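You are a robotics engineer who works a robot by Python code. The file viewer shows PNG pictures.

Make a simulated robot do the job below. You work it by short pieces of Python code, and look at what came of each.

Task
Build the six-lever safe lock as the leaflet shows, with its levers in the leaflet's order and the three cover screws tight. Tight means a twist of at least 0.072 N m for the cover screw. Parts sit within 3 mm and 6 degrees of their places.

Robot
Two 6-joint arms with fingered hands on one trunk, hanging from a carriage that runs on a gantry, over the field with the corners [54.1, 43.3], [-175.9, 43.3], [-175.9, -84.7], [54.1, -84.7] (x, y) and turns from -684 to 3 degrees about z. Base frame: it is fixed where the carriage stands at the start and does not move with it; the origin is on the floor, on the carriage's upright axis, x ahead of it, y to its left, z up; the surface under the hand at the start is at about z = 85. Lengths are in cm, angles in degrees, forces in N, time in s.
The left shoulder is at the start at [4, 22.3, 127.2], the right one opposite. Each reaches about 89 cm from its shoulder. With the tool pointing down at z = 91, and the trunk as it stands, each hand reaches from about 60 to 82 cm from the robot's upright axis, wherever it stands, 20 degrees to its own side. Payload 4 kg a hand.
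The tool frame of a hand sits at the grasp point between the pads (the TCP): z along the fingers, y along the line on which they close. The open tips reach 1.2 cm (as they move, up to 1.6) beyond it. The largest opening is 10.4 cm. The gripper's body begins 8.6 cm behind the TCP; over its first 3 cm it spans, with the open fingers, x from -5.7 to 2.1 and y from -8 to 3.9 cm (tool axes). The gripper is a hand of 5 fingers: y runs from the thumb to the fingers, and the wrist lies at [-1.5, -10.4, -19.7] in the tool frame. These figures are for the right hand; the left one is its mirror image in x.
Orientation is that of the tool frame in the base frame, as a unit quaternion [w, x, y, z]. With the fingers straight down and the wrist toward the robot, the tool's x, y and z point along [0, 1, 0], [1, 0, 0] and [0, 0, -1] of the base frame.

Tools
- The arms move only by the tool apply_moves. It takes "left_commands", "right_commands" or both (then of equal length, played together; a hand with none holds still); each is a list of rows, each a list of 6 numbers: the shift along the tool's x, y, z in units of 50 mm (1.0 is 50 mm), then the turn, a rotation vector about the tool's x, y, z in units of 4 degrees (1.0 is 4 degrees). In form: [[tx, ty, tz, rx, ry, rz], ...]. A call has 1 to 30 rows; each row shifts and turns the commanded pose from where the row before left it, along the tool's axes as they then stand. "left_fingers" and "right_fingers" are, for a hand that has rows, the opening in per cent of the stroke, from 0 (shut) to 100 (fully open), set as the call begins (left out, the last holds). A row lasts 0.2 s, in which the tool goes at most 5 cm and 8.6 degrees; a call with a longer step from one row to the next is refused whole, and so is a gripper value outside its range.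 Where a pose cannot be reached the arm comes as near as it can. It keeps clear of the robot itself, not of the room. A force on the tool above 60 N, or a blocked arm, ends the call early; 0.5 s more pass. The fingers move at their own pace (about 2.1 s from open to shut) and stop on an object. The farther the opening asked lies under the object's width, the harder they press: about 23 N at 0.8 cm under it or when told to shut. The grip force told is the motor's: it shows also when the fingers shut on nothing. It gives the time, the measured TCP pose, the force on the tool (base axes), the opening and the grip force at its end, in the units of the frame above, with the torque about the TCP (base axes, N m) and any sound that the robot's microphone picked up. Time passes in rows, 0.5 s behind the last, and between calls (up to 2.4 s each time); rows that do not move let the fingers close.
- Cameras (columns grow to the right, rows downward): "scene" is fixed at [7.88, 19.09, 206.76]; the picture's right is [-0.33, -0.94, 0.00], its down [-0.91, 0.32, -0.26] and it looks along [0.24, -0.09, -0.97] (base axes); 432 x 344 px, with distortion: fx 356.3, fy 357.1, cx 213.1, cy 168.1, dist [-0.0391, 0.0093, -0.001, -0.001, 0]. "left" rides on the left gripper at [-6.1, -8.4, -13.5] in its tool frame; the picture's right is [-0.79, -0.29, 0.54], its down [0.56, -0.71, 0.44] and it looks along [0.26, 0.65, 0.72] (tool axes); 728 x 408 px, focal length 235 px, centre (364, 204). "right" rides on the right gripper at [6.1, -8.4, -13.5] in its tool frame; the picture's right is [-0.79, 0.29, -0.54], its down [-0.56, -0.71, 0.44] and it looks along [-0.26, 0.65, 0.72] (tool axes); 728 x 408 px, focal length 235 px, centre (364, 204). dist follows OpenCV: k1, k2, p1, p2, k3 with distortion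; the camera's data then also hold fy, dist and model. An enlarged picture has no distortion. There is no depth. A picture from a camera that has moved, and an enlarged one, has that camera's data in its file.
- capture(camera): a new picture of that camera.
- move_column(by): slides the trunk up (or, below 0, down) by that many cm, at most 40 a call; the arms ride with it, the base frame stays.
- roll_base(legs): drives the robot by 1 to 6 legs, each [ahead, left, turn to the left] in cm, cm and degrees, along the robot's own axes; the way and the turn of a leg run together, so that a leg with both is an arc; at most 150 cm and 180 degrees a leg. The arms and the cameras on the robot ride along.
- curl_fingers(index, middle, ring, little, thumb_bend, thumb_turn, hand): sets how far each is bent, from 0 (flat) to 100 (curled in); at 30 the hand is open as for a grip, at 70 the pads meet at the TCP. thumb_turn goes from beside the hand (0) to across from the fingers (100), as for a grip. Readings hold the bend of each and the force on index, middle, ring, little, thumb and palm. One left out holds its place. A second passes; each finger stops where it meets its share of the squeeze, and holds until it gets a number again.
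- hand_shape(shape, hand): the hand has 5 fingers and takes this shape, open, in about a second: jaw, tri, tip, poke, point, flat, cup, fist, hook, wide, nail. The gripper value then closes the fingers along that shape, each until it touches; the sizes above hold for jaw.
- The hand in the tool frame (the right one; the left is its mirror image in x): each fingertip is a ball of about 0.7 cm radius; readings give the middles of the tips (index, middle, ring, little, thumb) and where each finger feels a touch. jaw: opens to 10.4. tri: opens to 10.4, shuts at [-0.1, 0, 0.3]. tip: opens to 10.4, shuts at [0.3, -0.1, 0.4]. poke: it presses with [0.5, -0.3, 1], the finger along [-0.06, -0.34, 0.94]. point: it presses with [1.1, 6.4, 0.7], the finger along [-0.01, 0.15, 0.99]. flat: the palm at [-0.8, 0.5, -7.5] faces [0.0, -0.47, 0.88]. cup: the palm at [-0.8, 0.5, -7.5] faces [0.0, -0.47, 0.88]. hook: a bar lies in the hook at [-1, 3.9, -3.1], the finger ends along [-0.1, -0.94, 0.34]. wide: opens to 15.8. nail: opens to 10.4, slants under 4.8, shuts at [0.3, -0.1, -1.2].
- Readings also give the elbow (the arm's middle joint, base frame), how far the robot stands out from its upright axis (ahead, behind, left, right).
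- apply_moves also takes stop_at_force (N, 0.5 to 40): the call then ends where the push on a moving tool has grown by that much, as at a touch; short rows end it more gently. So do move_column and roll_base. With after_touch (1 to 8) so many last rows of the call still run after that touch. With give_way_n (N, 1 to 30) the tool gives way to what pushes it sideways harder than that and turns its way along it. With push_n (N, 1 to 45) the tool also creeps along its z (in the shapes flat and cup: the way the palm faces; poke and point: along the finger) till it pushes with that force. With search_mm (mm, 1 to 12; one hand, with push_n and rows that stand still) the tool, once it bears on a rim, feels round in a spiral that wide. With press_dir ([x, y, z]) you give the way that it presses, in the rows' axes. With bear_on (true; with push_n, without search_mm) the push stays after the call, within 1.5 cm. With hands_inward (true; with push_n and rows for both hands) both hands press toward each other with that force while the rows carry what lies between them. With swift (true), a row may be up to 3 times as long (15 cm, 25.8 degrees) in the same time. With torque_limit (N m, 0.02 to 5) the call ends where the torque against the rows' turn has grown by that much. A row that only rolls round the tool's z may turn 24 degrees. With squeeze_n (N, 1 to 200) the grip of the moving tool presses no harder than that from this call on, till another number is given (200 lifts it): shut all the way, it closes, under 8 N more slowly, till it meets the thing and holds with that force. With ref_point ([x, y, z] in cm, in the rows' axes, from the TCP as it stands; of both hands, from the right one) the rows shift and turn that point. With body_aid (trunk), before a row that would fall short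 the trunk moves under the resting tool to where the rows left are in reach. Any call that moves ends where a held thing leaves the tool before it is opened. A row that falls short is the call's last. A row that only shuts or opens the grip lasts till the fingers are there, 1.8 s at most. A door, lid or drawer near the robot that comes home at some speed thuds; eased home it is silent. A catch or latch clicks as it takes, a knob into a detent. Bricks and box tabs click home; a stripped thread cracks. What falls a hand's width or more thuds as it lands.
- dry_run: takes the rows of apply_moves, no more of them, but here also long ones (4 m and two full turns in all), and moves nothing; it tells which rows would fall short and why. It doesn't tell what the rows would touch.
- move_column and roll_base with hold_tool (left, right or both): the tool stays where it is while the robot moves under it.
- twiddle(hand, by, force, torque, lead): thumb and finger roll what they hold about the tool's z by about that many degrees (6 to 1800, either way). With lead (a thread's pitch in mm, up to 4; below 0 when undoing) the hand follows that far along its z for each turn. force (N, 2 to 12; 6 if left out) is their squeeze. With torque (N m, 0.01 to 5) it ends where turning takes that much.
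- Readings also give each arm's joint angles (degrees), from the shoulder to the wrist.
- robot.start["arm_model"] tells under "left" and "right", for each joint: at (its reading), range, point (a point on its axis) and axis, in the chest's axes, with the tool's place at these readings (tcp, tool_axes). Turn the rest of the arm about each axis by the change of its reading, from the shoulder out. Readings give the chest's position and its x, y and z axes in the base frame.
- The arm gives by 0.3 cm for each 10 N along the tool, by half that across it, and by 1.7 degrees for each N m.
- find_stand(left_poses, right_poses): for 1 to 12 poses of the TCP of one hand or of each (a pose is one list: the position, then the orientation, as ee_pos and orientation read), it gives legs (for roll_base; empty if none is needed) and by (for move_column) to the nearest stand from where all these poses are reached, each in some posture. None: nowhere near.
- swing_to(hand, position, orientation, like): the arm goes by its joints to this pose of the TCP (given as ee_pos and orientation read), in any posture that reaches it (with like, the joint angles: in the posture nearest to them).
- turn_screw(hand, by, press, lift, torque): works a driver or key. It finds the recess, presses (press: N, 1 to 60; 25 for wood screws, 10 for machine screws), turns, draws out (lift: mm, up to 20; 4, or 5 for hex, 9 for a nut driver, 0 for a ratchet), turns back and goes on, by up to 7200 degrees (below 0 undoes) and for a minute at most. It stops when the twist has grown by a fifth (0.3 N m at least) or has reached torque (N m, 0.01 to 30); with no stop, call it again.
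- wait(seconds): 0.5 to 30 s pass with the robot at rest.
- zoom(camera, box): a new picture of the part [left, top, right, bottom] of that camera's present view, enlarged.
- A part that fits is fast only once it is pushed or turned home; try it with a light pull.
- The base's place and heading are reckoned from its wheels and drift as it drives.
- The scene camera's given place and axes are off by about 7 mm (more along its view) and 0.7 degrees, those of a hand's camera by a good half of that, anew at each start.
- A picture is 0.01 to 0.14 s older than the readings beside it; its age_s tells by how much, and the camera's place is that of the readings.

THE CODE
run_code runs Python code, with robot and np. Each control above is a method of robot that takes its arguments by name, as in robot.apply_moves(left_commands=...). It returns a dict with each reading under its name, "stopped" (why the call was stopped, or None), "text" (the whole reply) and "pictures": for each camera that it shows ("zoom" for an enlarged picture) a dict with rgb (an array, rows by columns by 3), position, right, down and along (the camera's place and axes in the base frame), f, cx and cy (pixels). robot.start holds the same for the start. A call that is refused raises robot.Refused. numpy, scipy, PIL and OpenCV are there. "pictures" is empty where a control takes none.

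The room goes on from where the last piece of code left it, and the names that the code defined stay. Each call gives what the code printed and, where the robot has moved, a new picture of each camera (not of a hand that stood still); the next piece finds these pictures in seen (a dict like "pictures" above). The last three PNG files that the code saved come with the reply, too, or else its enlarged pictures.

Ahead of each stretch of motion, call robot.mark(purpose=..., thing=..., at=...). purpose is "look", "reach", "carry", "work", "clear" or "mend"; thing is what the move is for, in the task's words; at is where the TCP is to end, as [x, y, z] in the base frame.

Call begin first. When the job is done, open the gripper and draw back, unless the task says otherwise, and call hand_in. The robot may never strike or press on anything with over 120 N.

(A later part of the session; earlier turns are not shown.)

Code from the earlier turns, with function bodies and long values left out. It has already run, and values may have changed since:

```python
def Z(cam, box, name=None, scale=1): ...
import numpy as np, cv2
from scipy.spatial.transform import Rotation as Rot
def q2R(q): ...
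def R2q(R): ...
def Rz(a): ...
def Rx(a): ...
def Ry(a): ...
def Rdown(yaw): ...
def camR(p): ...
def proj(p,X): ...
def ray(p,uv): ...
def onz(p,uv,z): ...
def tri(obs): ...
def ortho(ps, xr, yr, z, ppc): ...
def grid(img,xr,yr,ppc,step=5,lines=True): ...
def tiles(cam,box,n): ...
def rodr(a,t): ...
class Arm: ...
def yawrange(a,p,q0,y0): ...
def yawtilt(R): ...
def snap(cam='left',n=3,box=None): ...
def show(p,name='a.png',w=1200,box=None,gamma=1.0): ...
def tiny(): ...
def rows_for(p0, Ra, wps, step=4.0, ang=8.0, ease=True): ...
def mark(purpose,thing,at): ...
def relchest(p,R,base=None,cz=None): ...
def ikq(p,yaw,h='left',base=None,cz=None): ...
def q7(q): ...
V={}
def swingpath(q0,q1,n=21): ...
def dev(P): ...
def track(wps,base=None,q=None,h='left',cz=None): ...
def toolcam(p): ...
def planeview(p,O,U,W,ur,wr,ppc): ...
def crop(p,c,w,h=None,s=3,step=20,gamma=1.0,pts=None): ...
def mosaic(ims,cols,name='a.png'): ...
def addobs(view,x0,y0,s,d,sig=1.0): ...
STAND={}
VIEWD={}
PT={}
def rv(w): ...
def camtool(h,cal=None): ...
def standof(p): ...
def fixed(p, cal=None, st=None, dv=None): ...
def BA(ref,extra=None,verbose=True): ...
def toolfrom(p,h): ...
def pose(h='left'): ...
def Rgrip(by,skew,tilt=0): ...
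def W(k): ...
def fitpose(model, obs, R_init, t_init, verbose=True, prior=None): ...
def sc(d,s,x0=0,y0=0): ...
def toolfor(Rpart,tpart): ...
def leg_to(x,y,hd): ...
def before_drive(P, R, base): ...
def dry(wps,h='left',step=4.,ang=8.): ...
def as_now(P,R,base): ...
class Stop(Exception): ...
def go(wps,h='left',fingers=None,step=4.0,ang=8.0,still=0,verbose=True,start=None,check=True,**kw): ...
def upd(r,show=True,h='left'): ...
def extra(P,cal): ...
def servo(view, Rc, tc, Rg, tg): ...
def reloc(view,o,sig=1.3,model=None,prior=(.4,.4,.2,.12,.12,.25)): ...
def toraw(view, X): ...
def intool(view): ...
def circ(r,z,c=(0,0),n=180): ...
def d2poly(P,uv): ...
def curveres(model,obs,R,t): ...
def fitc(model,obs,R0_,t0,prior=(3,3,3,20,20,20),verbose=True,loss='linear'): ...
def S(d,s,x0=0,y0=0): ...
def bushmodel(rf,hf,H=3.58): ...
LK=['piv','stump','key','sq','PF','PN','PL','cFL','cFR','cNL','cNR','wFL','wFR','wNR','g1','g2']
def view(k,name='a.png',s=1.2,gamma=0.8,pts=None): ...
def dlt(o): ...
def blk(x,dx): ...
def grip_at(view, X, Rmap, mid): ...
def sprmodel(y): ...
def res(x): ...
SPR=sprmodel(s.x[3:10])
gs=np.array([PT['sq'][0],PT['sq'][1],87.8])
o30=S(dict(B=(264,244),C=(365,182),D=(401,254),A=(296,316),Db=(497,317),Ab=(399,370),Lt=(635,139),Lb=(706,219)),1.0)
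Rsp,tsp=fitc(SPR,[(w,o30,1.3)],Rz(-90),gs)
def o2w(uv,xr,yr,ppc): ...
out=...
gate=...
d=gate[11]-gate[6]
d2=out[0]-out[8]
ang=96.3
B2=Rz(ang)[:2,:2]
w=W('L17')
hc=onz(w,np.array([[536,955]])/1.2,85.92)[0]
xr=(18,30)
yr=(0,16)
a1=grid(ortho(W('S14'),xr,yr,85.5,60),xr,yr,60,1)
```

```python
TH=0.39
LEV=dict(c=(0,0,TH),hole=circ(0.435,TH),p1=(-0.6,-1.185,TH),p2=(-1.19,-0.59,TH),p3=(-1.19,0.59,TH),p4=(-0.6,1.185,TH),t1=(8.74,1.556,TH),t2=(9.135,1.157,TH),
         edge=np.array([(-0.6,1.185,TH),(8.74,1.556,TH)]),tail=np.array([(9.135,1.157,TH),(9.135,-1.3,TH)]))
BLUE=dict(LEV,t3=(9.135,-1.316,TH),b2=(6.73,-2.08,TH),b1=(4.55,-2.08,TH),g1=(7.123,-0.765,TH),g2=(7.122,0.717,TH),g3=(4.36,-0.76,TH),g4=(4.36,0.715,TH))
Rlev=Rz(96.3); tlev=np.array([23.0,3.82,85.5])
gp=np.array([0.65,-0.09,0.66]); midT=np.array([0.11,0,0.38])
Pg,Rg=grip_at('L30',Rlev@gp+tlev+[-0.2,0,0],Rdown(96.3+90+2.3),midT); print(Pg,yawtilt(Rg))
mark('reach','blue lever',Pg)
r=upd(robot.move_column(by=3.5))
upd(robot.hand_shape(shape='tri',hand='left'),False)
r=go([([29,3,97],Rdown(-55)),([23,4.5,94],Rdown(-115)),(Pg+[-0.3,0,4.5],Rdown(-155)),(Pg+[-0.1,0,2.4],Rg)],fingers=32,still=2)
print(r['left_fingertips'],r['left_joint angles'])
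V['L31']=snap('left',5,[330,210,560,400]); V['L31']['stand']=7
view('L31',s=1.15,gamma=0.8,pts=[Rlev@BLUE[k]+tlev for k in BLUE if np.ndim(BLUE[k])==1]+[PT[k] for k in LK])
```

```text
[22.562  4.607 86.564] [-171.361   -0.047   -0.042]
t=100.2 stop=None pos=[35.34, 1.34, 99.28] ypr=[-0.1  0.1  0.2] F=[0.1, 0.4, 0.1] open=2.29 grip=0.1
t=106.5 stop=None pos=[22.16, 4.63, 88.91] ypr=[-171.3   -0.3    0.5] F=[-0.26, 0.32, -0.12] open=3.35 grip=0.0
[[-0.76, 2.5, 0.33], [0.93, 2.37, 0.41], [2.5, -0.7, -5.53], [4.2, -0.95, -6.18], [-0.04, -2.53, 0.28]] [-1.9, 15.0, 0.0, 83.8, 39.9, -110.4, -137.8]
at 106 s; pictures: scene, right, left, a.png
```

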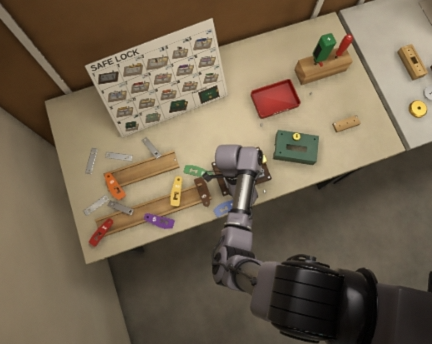

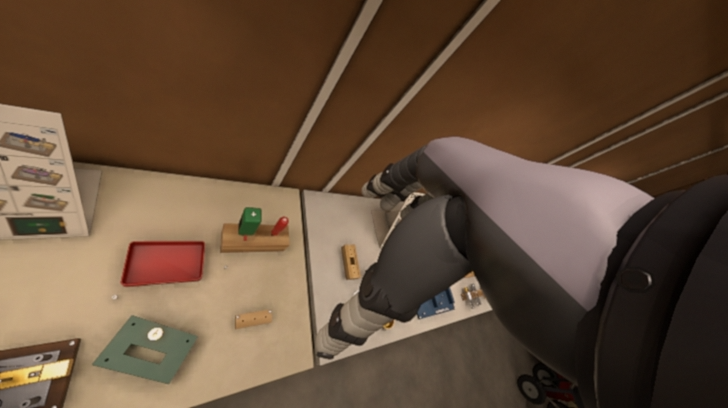

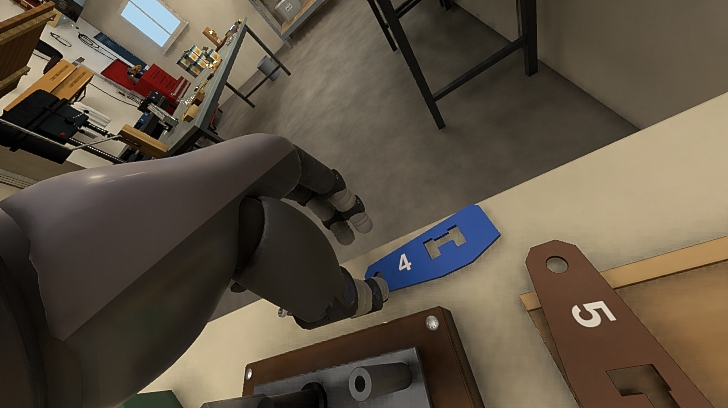

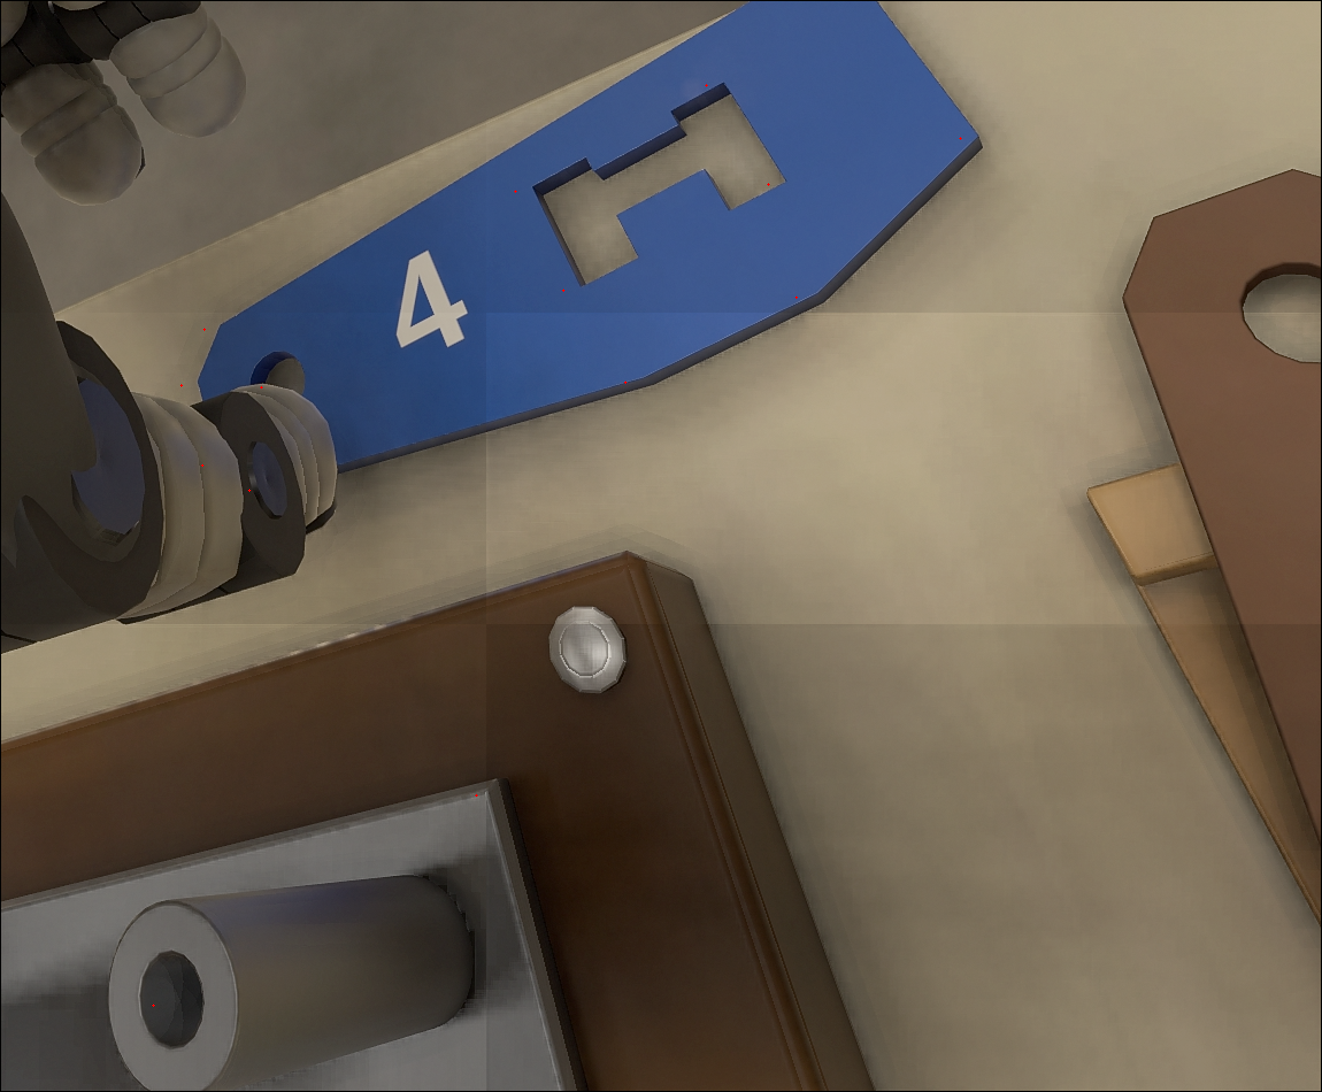

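```python
M={k:Rlev@np.array(v)+tlev for k,v in BLUE.items() if np.ndim(v)==1}; M.update({k:PT[k] for k in ('PL','cNL','wNL')})
o=sc(dict(p4=(220,324),p3=(198,382),g4=(533,187),g3=(581,286),g2=(724,83),g1=(786,181),t3=(978,135),b2=(817,296),b1=(647,377),PL=(171,999),cNL=(493,788),wNL=(585,649)),1.15)
reloc('L31',o,model=M)
w=W('L31'); Rlev,tlev=fitc(BLUE,[(w,{k:o[k] for k in o if k in BLUE},1.3)],Rlev,tlev)
Pg,Rg=grip_at('L31',Rz(96.3)@gp+[tlev[0],tlev[1],85.5]+[-0.2,0,0],Rdown(96.3+90+2.3),midT); print(Pg-V['L31']['tp'])
r=go([(Pg+[0,0,1.6],Rg,0.8),(Pg+[0,0,0.4],Rg,0.6),(Pg+[0,0,-0.4],Rg,0.2)],stop_at_force=2.5)
print(r['left_finger forces'],pose()[0]-Pg)
V['L32']=snap('left',6,[320,195,520,330]); V['L32']['stand']=7
view('L32',s=1.1,gamma=0.8,pts=list(M.values()))
```

```text
reloc L31 [ 0.026 -0.186  0.079 -0.242  0.067  0.431] px [1.  2.3 1.1 1.5 0.9 0.3 2.3 2.1 5.  2.  2.3 5.5]
t [22.968  3.802 85.39 ] ypr [96.826  0.626  2.083] rms 0.56 max 1.3 sd [0.02 0.01 0.04 0.44 1.   0.17]
[ 0.284 -0.024 -2.455]
t=108.8 stop=stopped in row 8 (left hand): the force on the tool changed by as much as was asked; the commanded pose now lies on the row's line, as far along as the tool got pos=[22.6, 4.56, 86.18] ypr=[-171.8    0.2   -0.3] F=[0.3, 0.6, 0.5] open=3.37 grip=0.1
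  | left_touch: [-, -, -, -, [-0.45, -2.82, 1.16]]
  | stopped in row 8 (left hand): the force on the tool changed by as much as was asked; the commanded pose now lies on the row's line, as far along as the tool got
[0.0, 0.1, 0.0, 0.1, 0.8, 0.0] [-0.038 -0.169 -0.244]
at 109 s; pictures: scene, left, a.png
```

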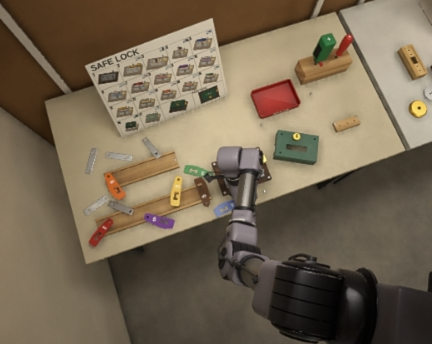

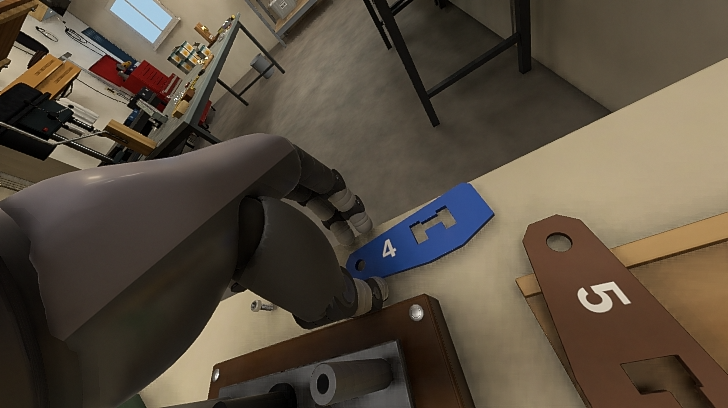

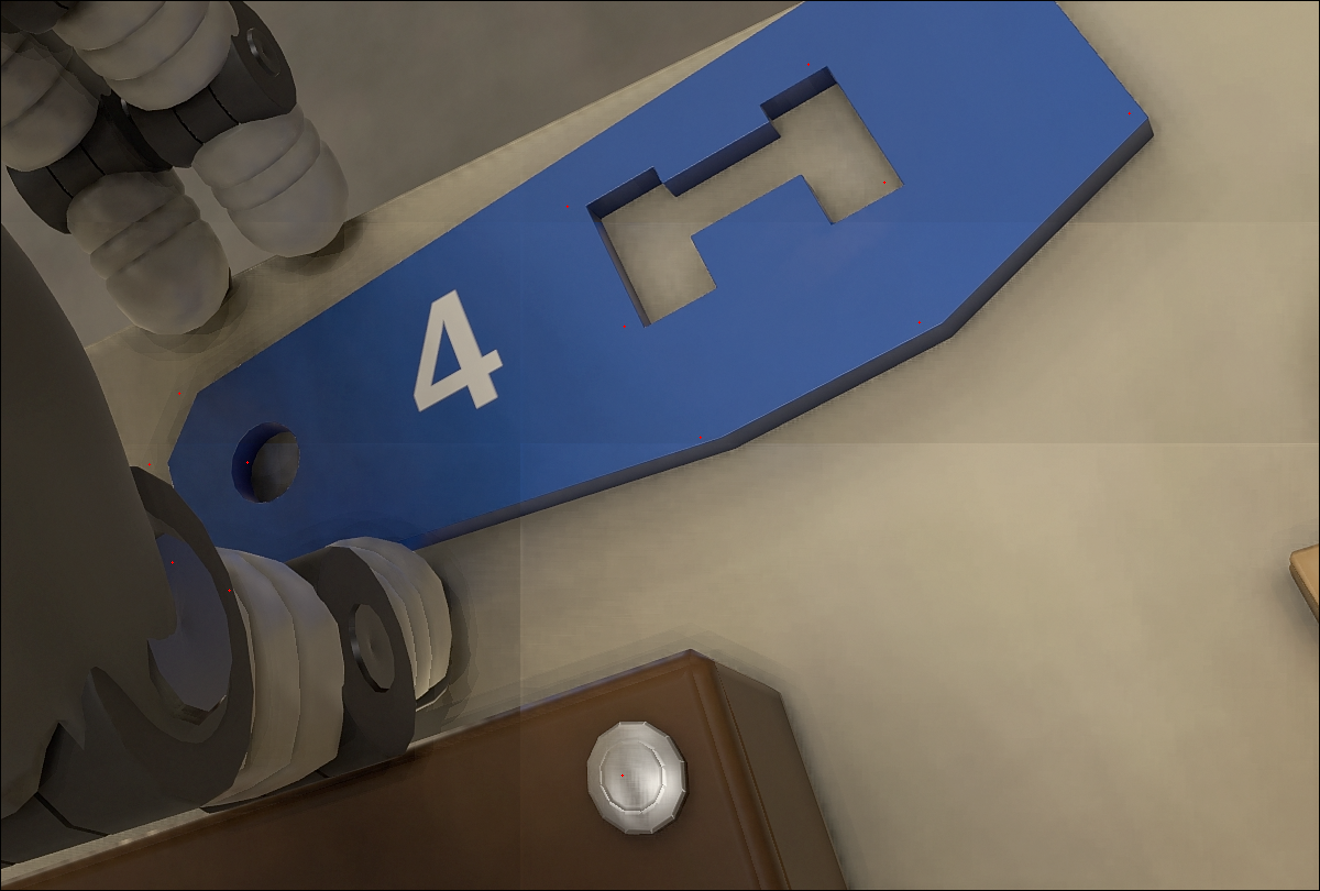

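```python
r=upd(robot.apply_moves(left_commands=[[0]*6],left_fingers=0,squeeze_n=16)); print(r['left_fingertips'],r['left_finger forces'])
p0,R_=pose()
mark('carry','blue lever',[33.7,3.4,89])
r=go([(p0+[0,0,0.6],R_,0.6),(p0+[-0.2,0,2.2],R_,0.8)],still=3)
V['L33']=snap('left',6,[320,175,520,310]); V['L33']['stand']=7
view('L33',s=1.1,gamma=0.8,pts=[[0,0,0]])
```

```text
t=110.1 stop=None pos=[22.56, 4.42, 86.41] ypr=[-171.8    0.    -0.3] F=[0.01, -0.13, 2.22] open=1.55 grip=6.2
  | left_touch: [[-0.73, 1.11, 1.01], [0.92, 1.17, 1.05], -, -, [-0.31, -1.51, 1.15]]
[[-0.76, 1.33, 0.31], [1.02, 1.43, 0.35], [2.57, -0.68, -5.77], [4.28, -1.02, -6.46], [-0.14, -1.37, 0.22]] [1.3, 4.9, 0.0, 0.0, 3.3, 0.1]
t=112.0 stop=None pos=[22.29, 4.59, 88.4] ypr=[-171.8    0.    -0.3] F=[0.07, -0.03, -0.11] open=1.37 grip=11.0
  | left_touch: [[-1.13, 1.16, 1.12], [0.55, 1.05, 1.08], -, -, [-0.24, -1.57, 1.13]]
at 112 s; pictures: scene, left, a.png
```

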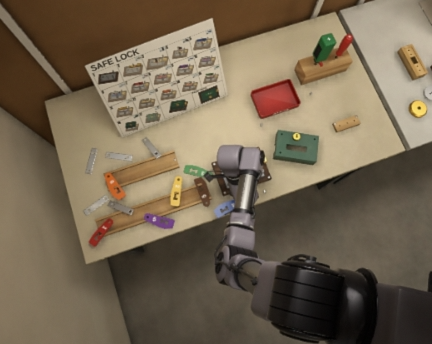

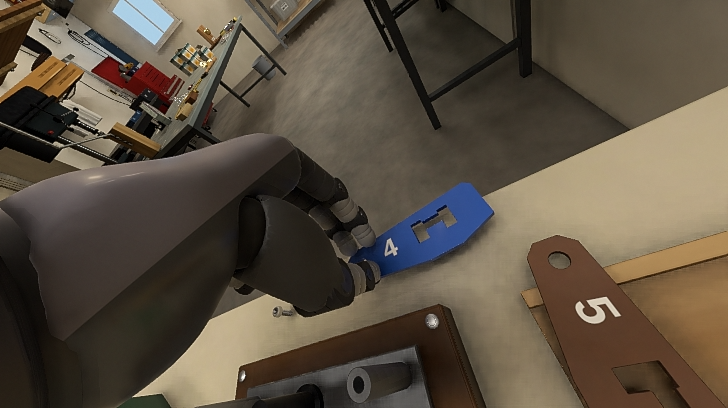

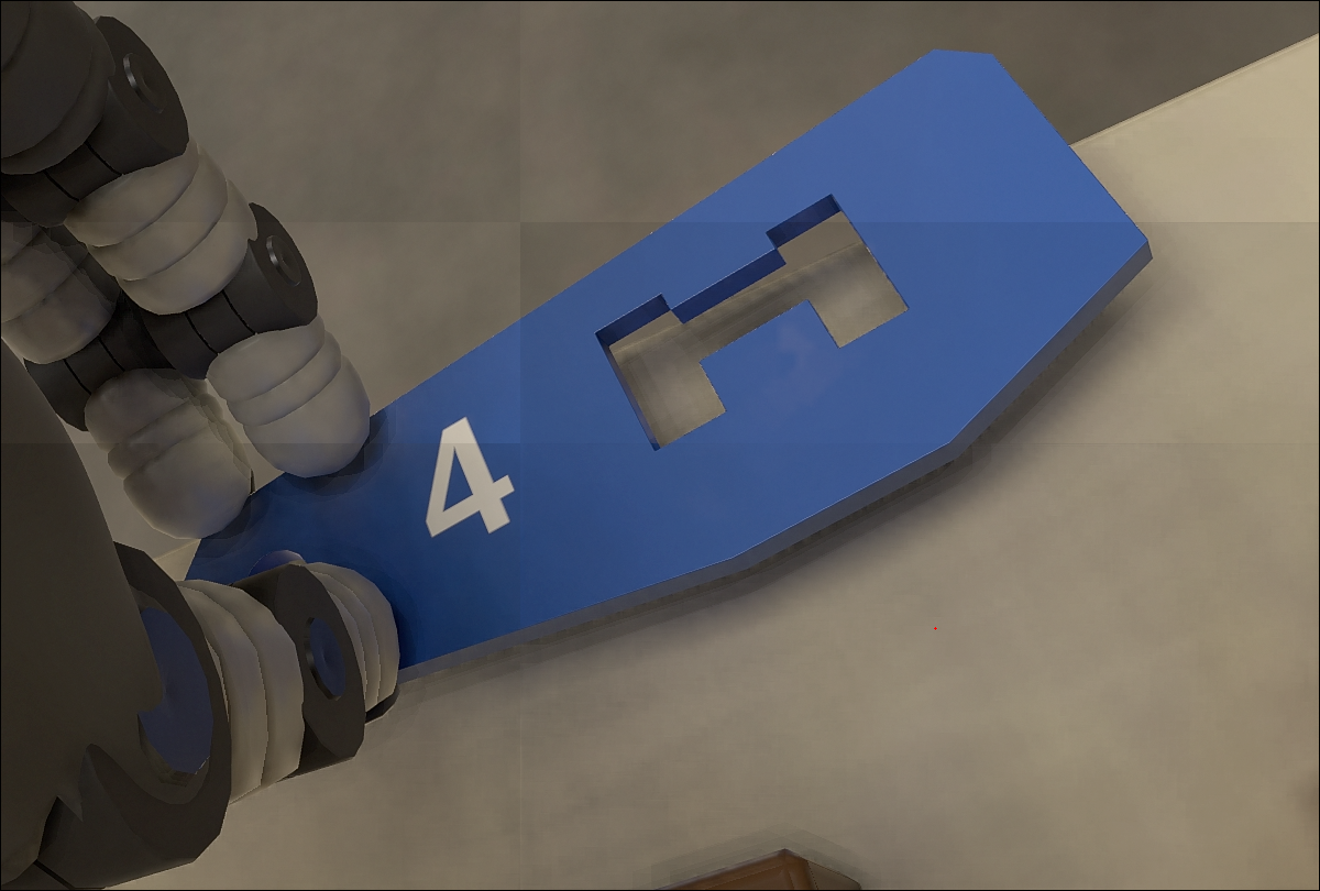

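```python
w=W('L33')
o=S(dict(t1=(934,49),t2=(993,54),t3=(1147,238),b2=(948,443),b1=(733,559),g2=(831,193),g1=(909,307),g4=(595,333),g3=(654,450),edge=[(385,406),(520,319)]),1.1)
Rb,tb=fitc(BLUE,[(w,o,1.3)],Rz(96.5),w['tp']+[0.4,-0.7,-0.9])
GR=w['tR'].T@Rb; Gt=w['tR'].T@(tb-w['tp']); print('in tool',Gt)
# the same fit for the lever as it lay on the table
w2=W('L32'); o2=S(dict(t3=(1147,120),b2=(944,321),b1=(727,434),g2=(827,66),g1=(904,184),g4=(586,207),g3=(645,326),p4=(199,390),p3=(168,464),c=(266,462)),1.1)
R2_,t2_=fitc(BLUE,[(w2,o2,1.3)],Rz(96.5),w2['tp']+[0.4,-0.7,-0.9]); print('on table, in tool',w2['tR'].T@(t2_-w2['tp']))
piv=PT['piv']; dps=PT['stump']-piv; YL=np.degrees(np.arctan2(dps[1],dps[0])); print(YL,np.linalg.norm(dps[:2]))
Pk,Rk=toolfor(Rz(YL),np.array([piv[0],piv[1],92.6])); print(Pk,yawtilt(Rk))
p0,R_=pose()
wps=[(p0+[-0.5,0,1.3],Rdown(-165),1.3),([21.5,4.5,93.3],Rdown(-125)),([25,4,95.5],Rdown(-80)),([31,3.5,95.5],Rdown(-30)),(Pk+[-0.2,-0.1,0.8],Rk,2)]
r=go(wps,ang=7,still=2)
V['L34']=snap('left',5,[320,175,560,400]); V['L34']['stand']=7
view('L34',s=1.1,gamma=0.8)
```

```text
t [22.685  4.145 87.364] ypr [97.121  1.013  0.169] rms 0.50 max 1.1 sd [0.03 0.01 0.06 0.36 0.46 0.18]
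in tool [ 0.603 -0.124  1.042]
t [22.968  3.949 85.303] ypr [96.748  1.148  1.499] rms 1.02 max 1.8 sd [0.01 0.01 0.02 0.28 0.63 0.13]
on table, in tool [ 0.676 -0.166  0.911]
-89.94889225650368 6.72987863990878
[33.846  3.539 93.653] [ 1.023  0.274 -1.191]
t=118.2 stop=None pos=[33.79, 3.28, 94.4] ypr=[ 1.   0.2 -0.6] F=[0.1, 0.21, -0.62] open=1.4 grip=12.7
  | left_touch: [[-1.03, 1.2, 1.12], [0.58, 1.1, 1.03], -, -, [0.03, -1.5, 1.15]]
at 118 s; pictures: scene, left, a.png
```

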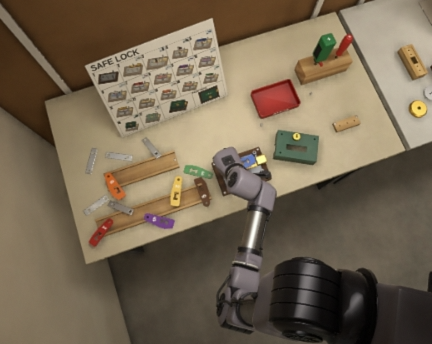

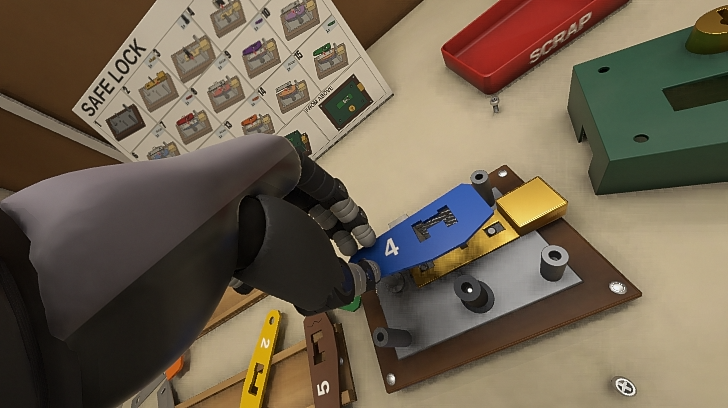

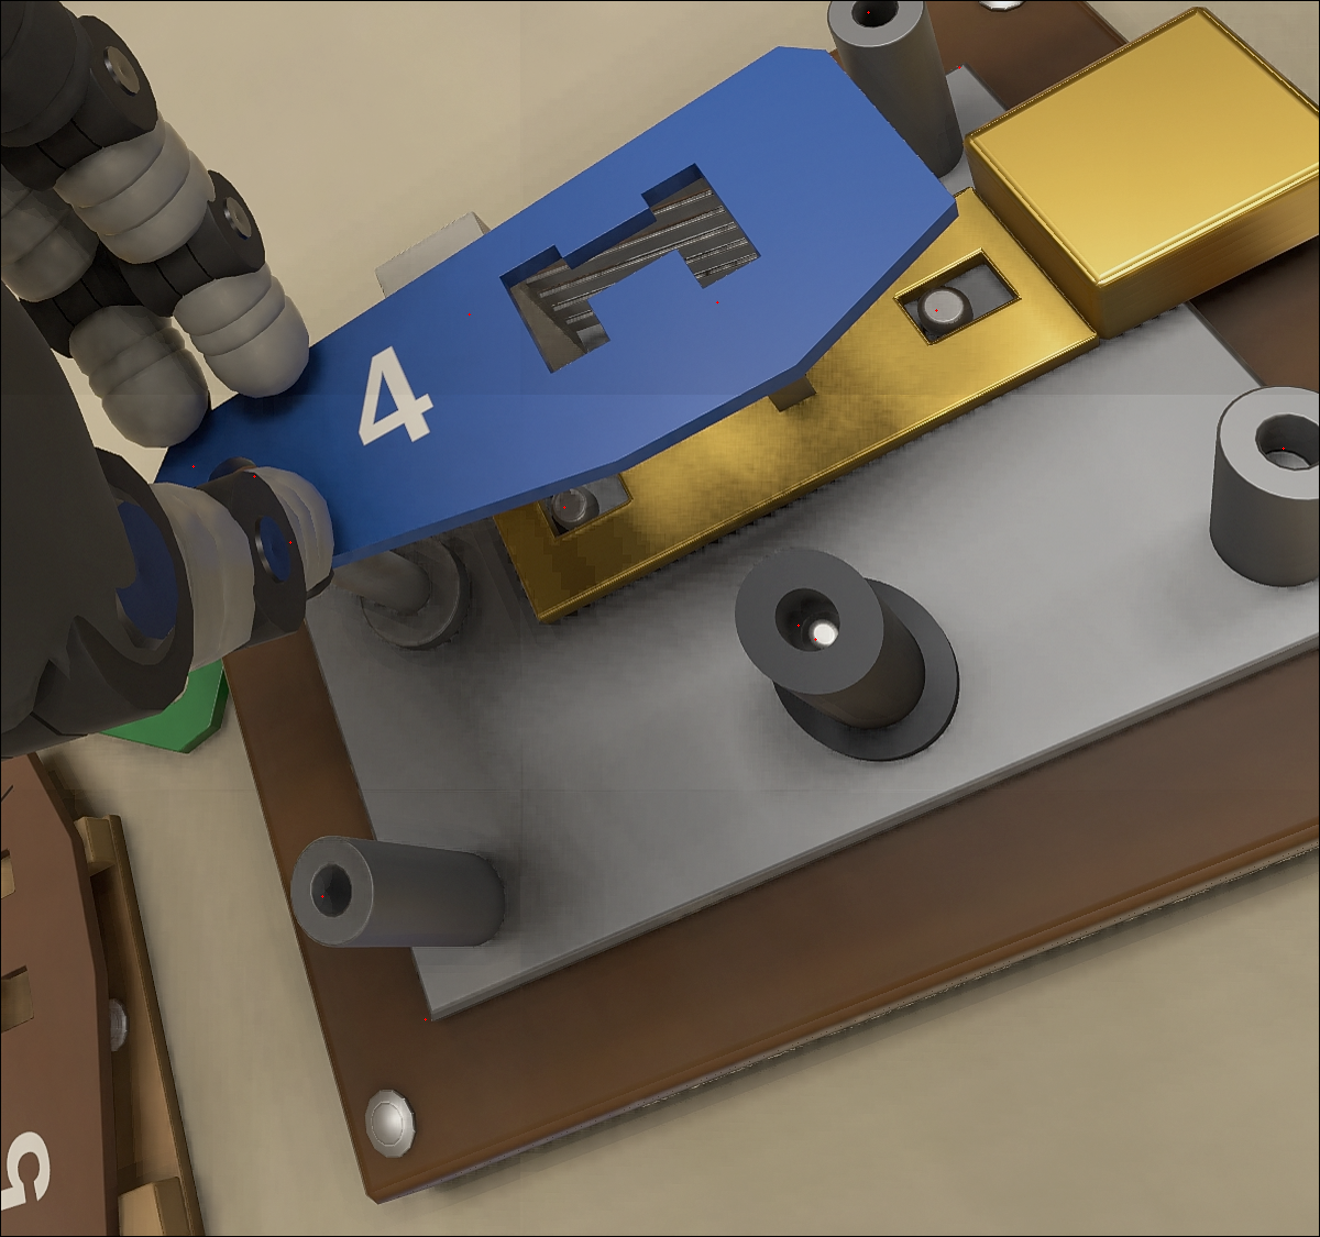

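```python
def scaled(m,s): return {k:np.array(v,float)*[s,s,1] for k,v in m.items()}
LEV=scaled(LEV,1.005); BLUE=scaled(BLUE,1.005)
print(PT['green_h'])
reloc('L34',sc(dict(PF=(875,12),g2=(940,305),g1=(569,504),bushtop=(806,620),key=(823,634),PL=(331,889),PN=(1289,441),cNL=(431,1014),wNL=(389,1123)),1.1))
w=W('L34')
o34=S(dict(t1=(777,46),t2=(827,50),t3=(953,202),b2=(797,368),b1=(620,461),g2=(695,163),g1=(760,257),g4=(499,277),g3=(551,373),edge=[(330,335),(440,262)]),1.1)
Rb,tb=fitc(BLUE,[(w,o34,1.3)],w['tR']@GR,w['tp']+w['tR']@Gt)
V['S34']=snap('scene',6,[205,140,277,197])
ks=['t1','t2','t3','b2','g1','g2']; ws=W('S34')
crop(ws,(270,150),160,130,s=7,step=0,pts=list(proj(ws,[Rb@BLUE[k]+tb for k in ks]))+list(proj(ws,[PT[k] for k in ('PF','PN','wFR','bushtop')]))).save('a.png')
```

```text
[35.297 10.314 85.792]
reloc L34 [-0.046  0.099  0.084 -0.08   0.014 -0.018] px [1.9 1.8 0.7 1.  1.  0.8 1.  1.2 0.8]
t [33.867  3.928 93.33 ] ypr [-89.16    2.64    1.907] rms 0.82 max 1.8 sd [0.04 0.01 0.08 0.47 0.6  0.23]
at 118 s; pictures: a.png
```

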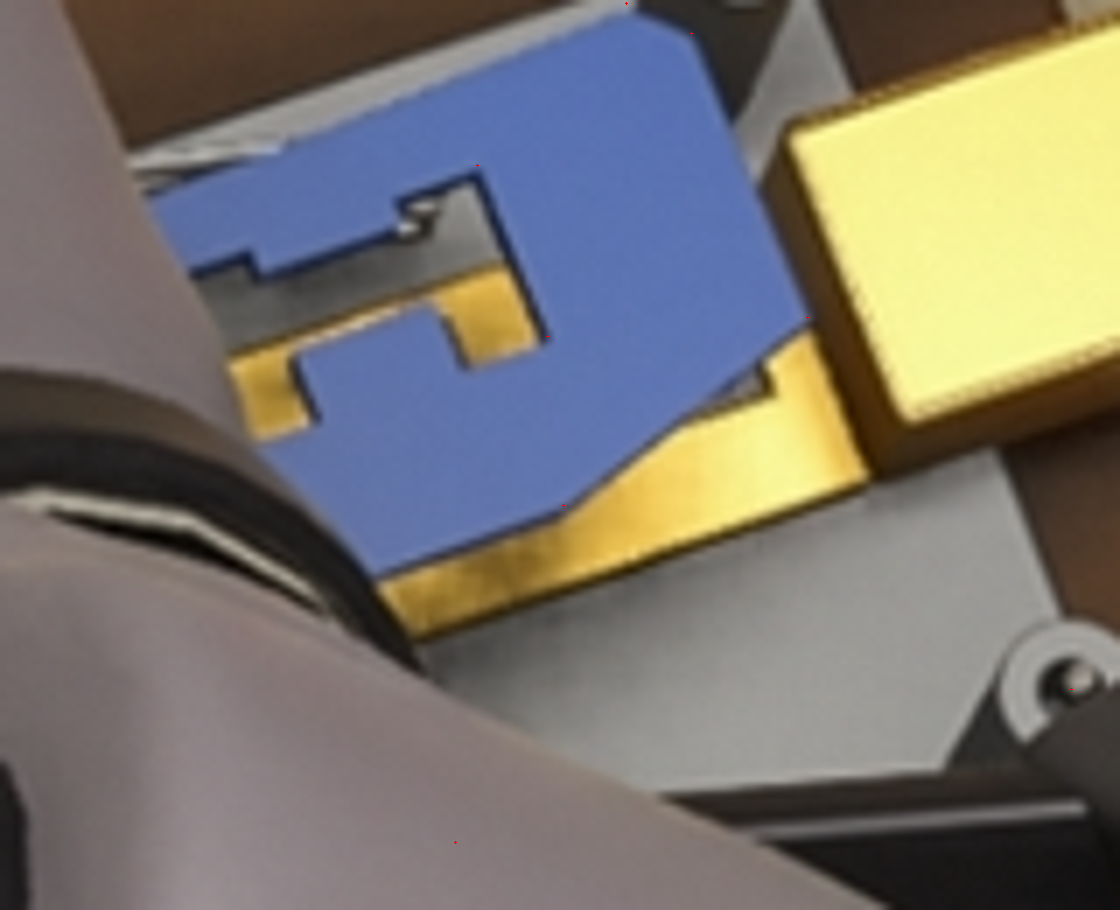

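```python
oS=S(dict(t1=(631,10),t2=(692,38),t3=(806,320),b2=(562,510),g2=(481,168),g1=(551,339)),7,190,85)
Rb,tb=fitc(BLUE,[(w,o34,1.3),(ws,oS,0.5)],Rb,tb)
GR=w['tR'].T@Rb; Gt=w['tR'].T@(tb-w['tp']); print(Gt)
seat=np.array([piv[0],piv[1]+0.02,0]); RL=Rz(YL)
P2,R2=servo('L34',Rb,tb,RL,seat+[0,0,92.15]); print(P2-V['L34']['tp'],yawtilt(R2))
r=go([(P2,R2,0.5)],ang=1.2,still=2)
V['L35']=snap('left',5,[320,175,560,400]); V['L35']['stand']=7
view('L35',s=1.1,gamma=0.8)
```

```text
t [33.85   3.93  93.364] ypr [-89.233   2.613   1.643] rms 0.82 max 2.3 sd [0.03 0.01 0.06 0.41 0.5  0.2 ]
[ 0.621 -0.051  1.165]
[-0.117  0.262 -1.189] [ 0.266  1.855 -3.162]
t=119.3 stop=None pos=[33.59, 3.52, 93.22] ypr=[ 0.3  1.9 -3.6] F=[-0.38, -0.13, -0.65] open=1.4 grip=13.0
  | left_touch: [[-1.11, 1.19, 1.1], [0.57, 1.17, 1.07], -, -, [0.07, -1.52, 1.09]]
at 119 s; pictures: scene, left, a.png
```

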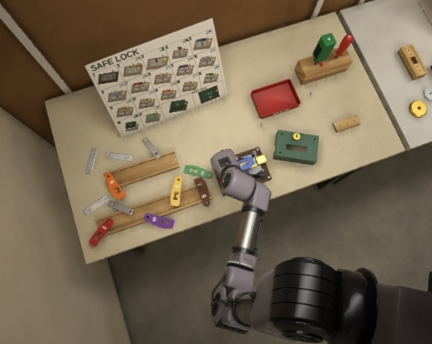

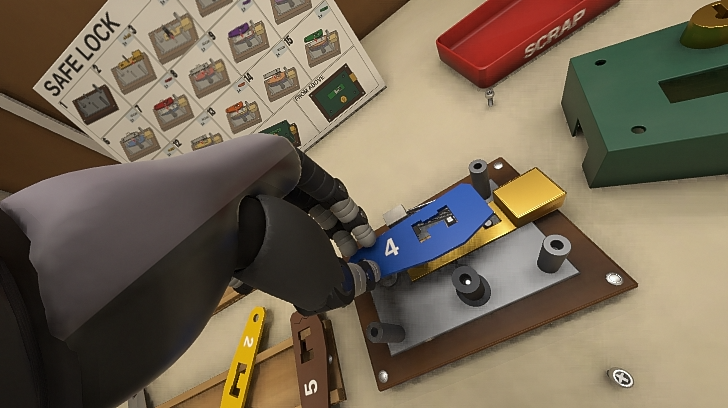

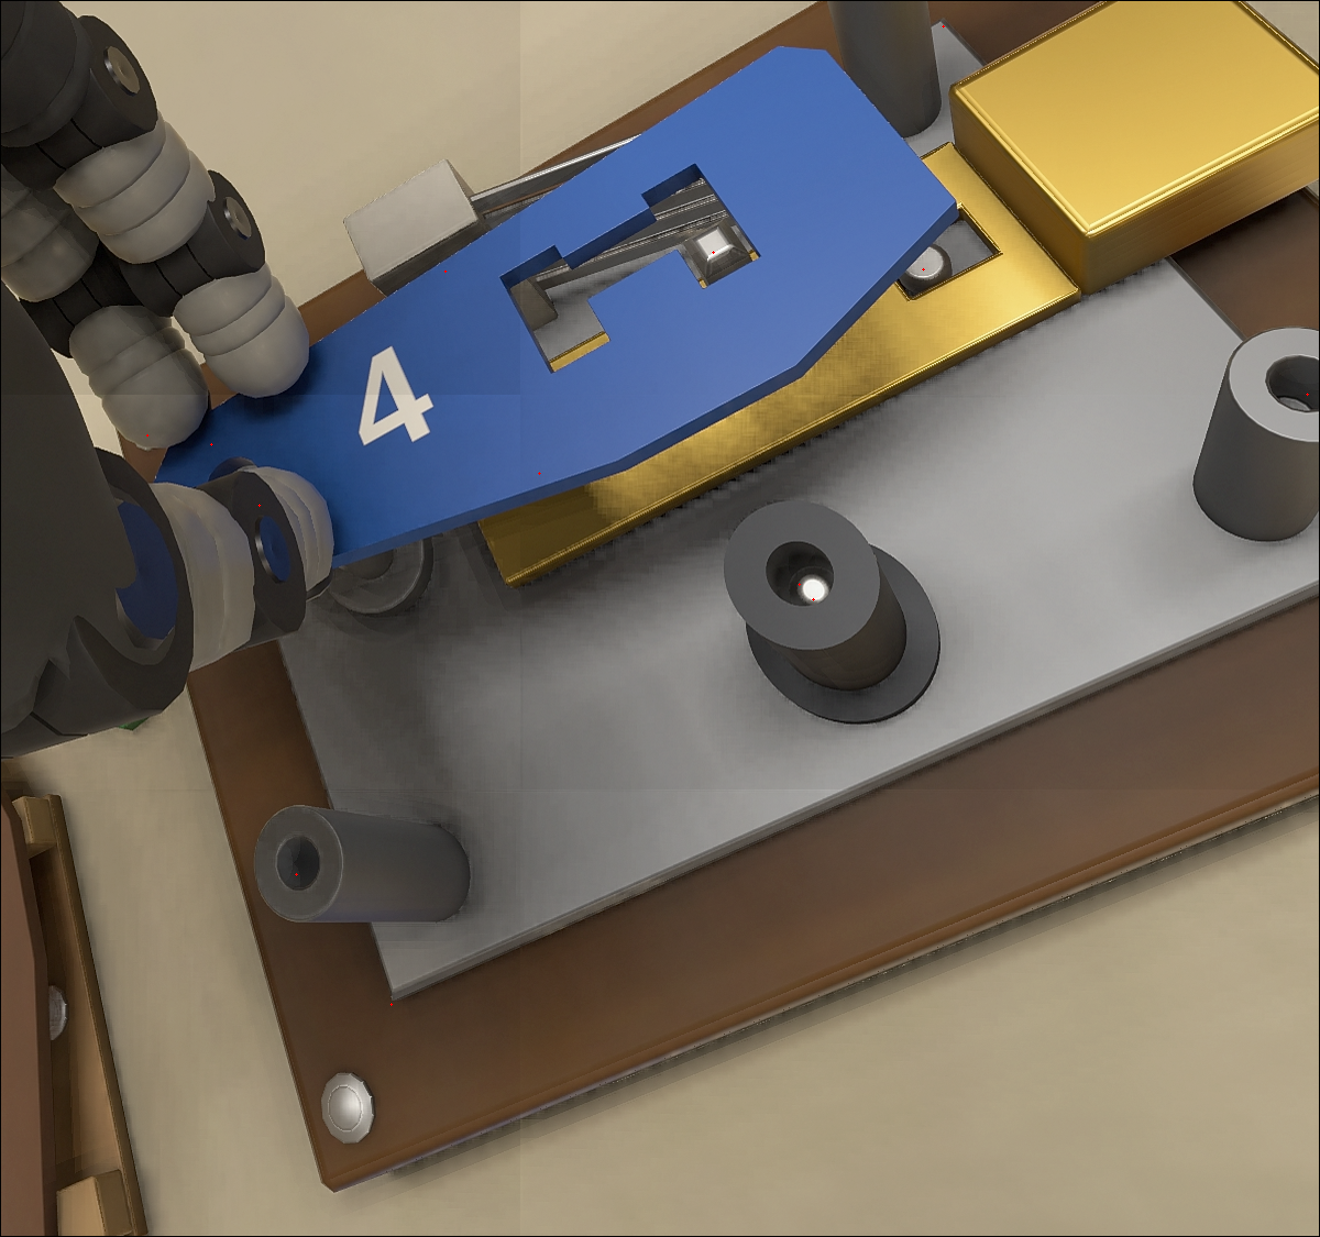

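```python
reloc('L35',sc(dict(stump=(713,243),key=(814,590),bushtop=(799,574),PL=(297,862),cNL=(391,994),wNL=(346,1107),cFR=(942,22)),1.1))
w=W('L35'); Rc=w['tR']@GR; tc=w['tp']+w['tR']@Gt; print(tc-seat,Rot.from_matrix(Rc).as_euler('ZYX',degrees=True))
P3,R3=servo('L35',Rc,tc,RL,seat+[0,0,88.17]); h0=tc[2]-88.17; print(P3-V['L35']['tp'])
r=go([(P3+[0,0,h0-0.15],R3,0.2),(P3+[0,0,h0-1.0],R3,0.25),(P3+[0,0,-0.15],R3,0.45)],stop_at_force=2.5)
print(pose()[0]-P3)
V['L36']=snap('left',5,[320,175,560,400]); V['L36']['stand']=7
view('L36',s=1.0,gamma=0.8)
```

```text
reloc L35 [-0.119  0.057  0.022 -0.047  0.026  0.085] px [1.6 1.3 0.6 0.4 1.7 2.  1.2]
[-0.008  0.075 92.03 ] [-89.767  -0.253   0.019]
[ 0.009 -0.077 -3.862]
t=122.2 stop=None pos=[33.75, 3.48, 89.24] ypr=[ 0.4  1.9 -3.5] F=[-1.3, 1.4, 0.8] open=1.4 grip=12.4
  | left_touch: [[-1.08, 1.18, 1.08], [0.6, 1.18, 1.05], -, -, [0.04, -1.47, 1.11]]
[-0.025  0.008 -0.044]
at 122 s; pictures: scene, left, a.png
```

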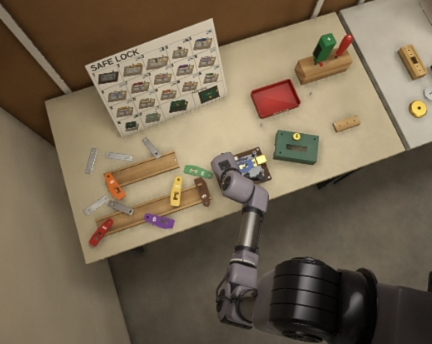

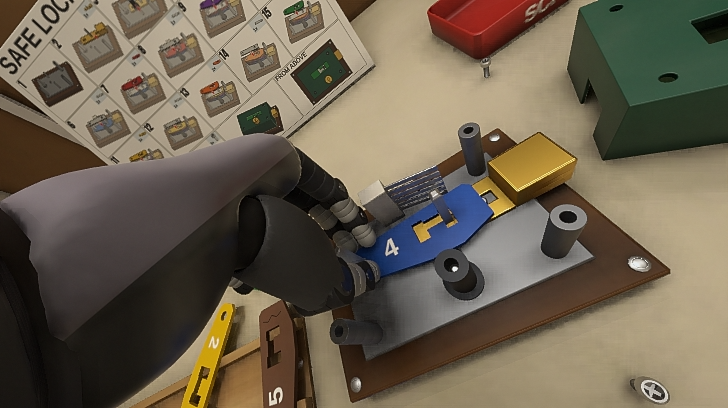

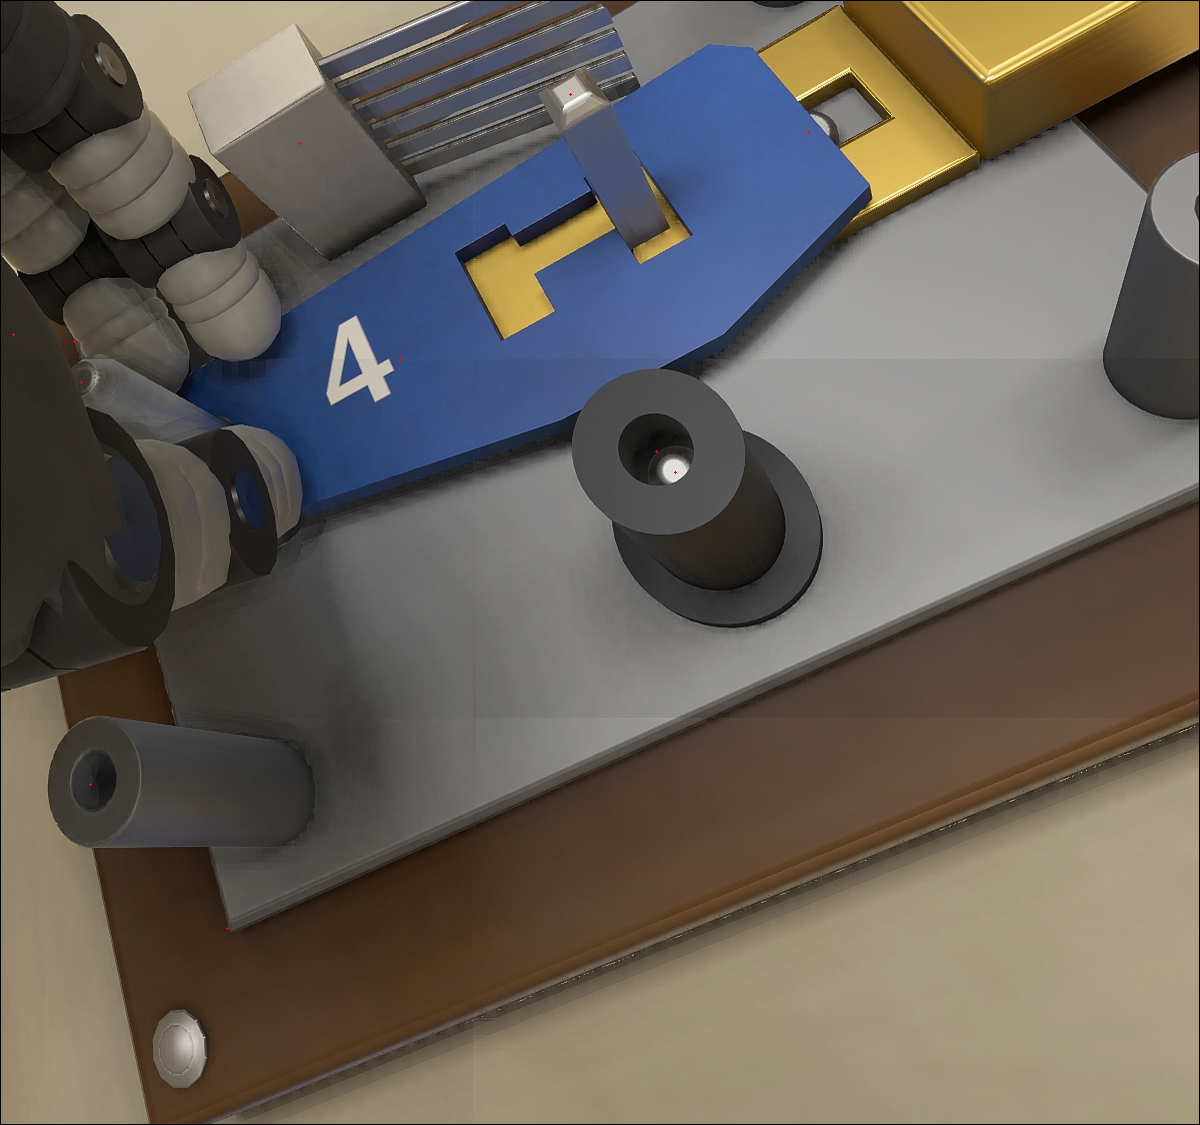

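```python
p0,R_=pose()
mark('clear','blue lever',p0+[0,0,5.5])
r=upd(robot.apply_moves(left_commands=[[0]*6],left_fingers=21))
r=go([(p0+[0,0,1],R_,1.0),(p0+[0,0,4],R_,1.5),(p0+[0,0.5,6],Rdown(-5),2)])
V['L37']=snap('left',5,[350,200,560,380]); V['L37']['stand']=7
view('L37',s=1.1,gamma=0.8)
ws=W('S14'); xr=(20,62); yr=(6,60)
grid(ortho(ws,xr,yr,85.8,25),xr,yr,25,2).save('b.png')
p=fixed(robot.capture(camera='scene')['pictures']['scene']|{'cam':'scene'})
print(onz(p,[[108,260],[130,340]],0))
```

```text
t=123.1 stop=None pos=[33.73, 3.47, 89.23] ypr=[ 0.4  1.9 -3.5] F=[0.21, 0.07, -0.05] open=2.04 grip=0.0
t=124.8 stop=None pos=[33.64, 3.8, 95.2] ypr=[-5.2  0.   0.5] F=[-1.1, 0.4, 0.3] open=2.04 grip=0.0
[[ 27.567  74.279   0.   ]
 [-16.862  74.614   0.   ]]
at 125 s; pictures: scene, left, a.png, b.png
```

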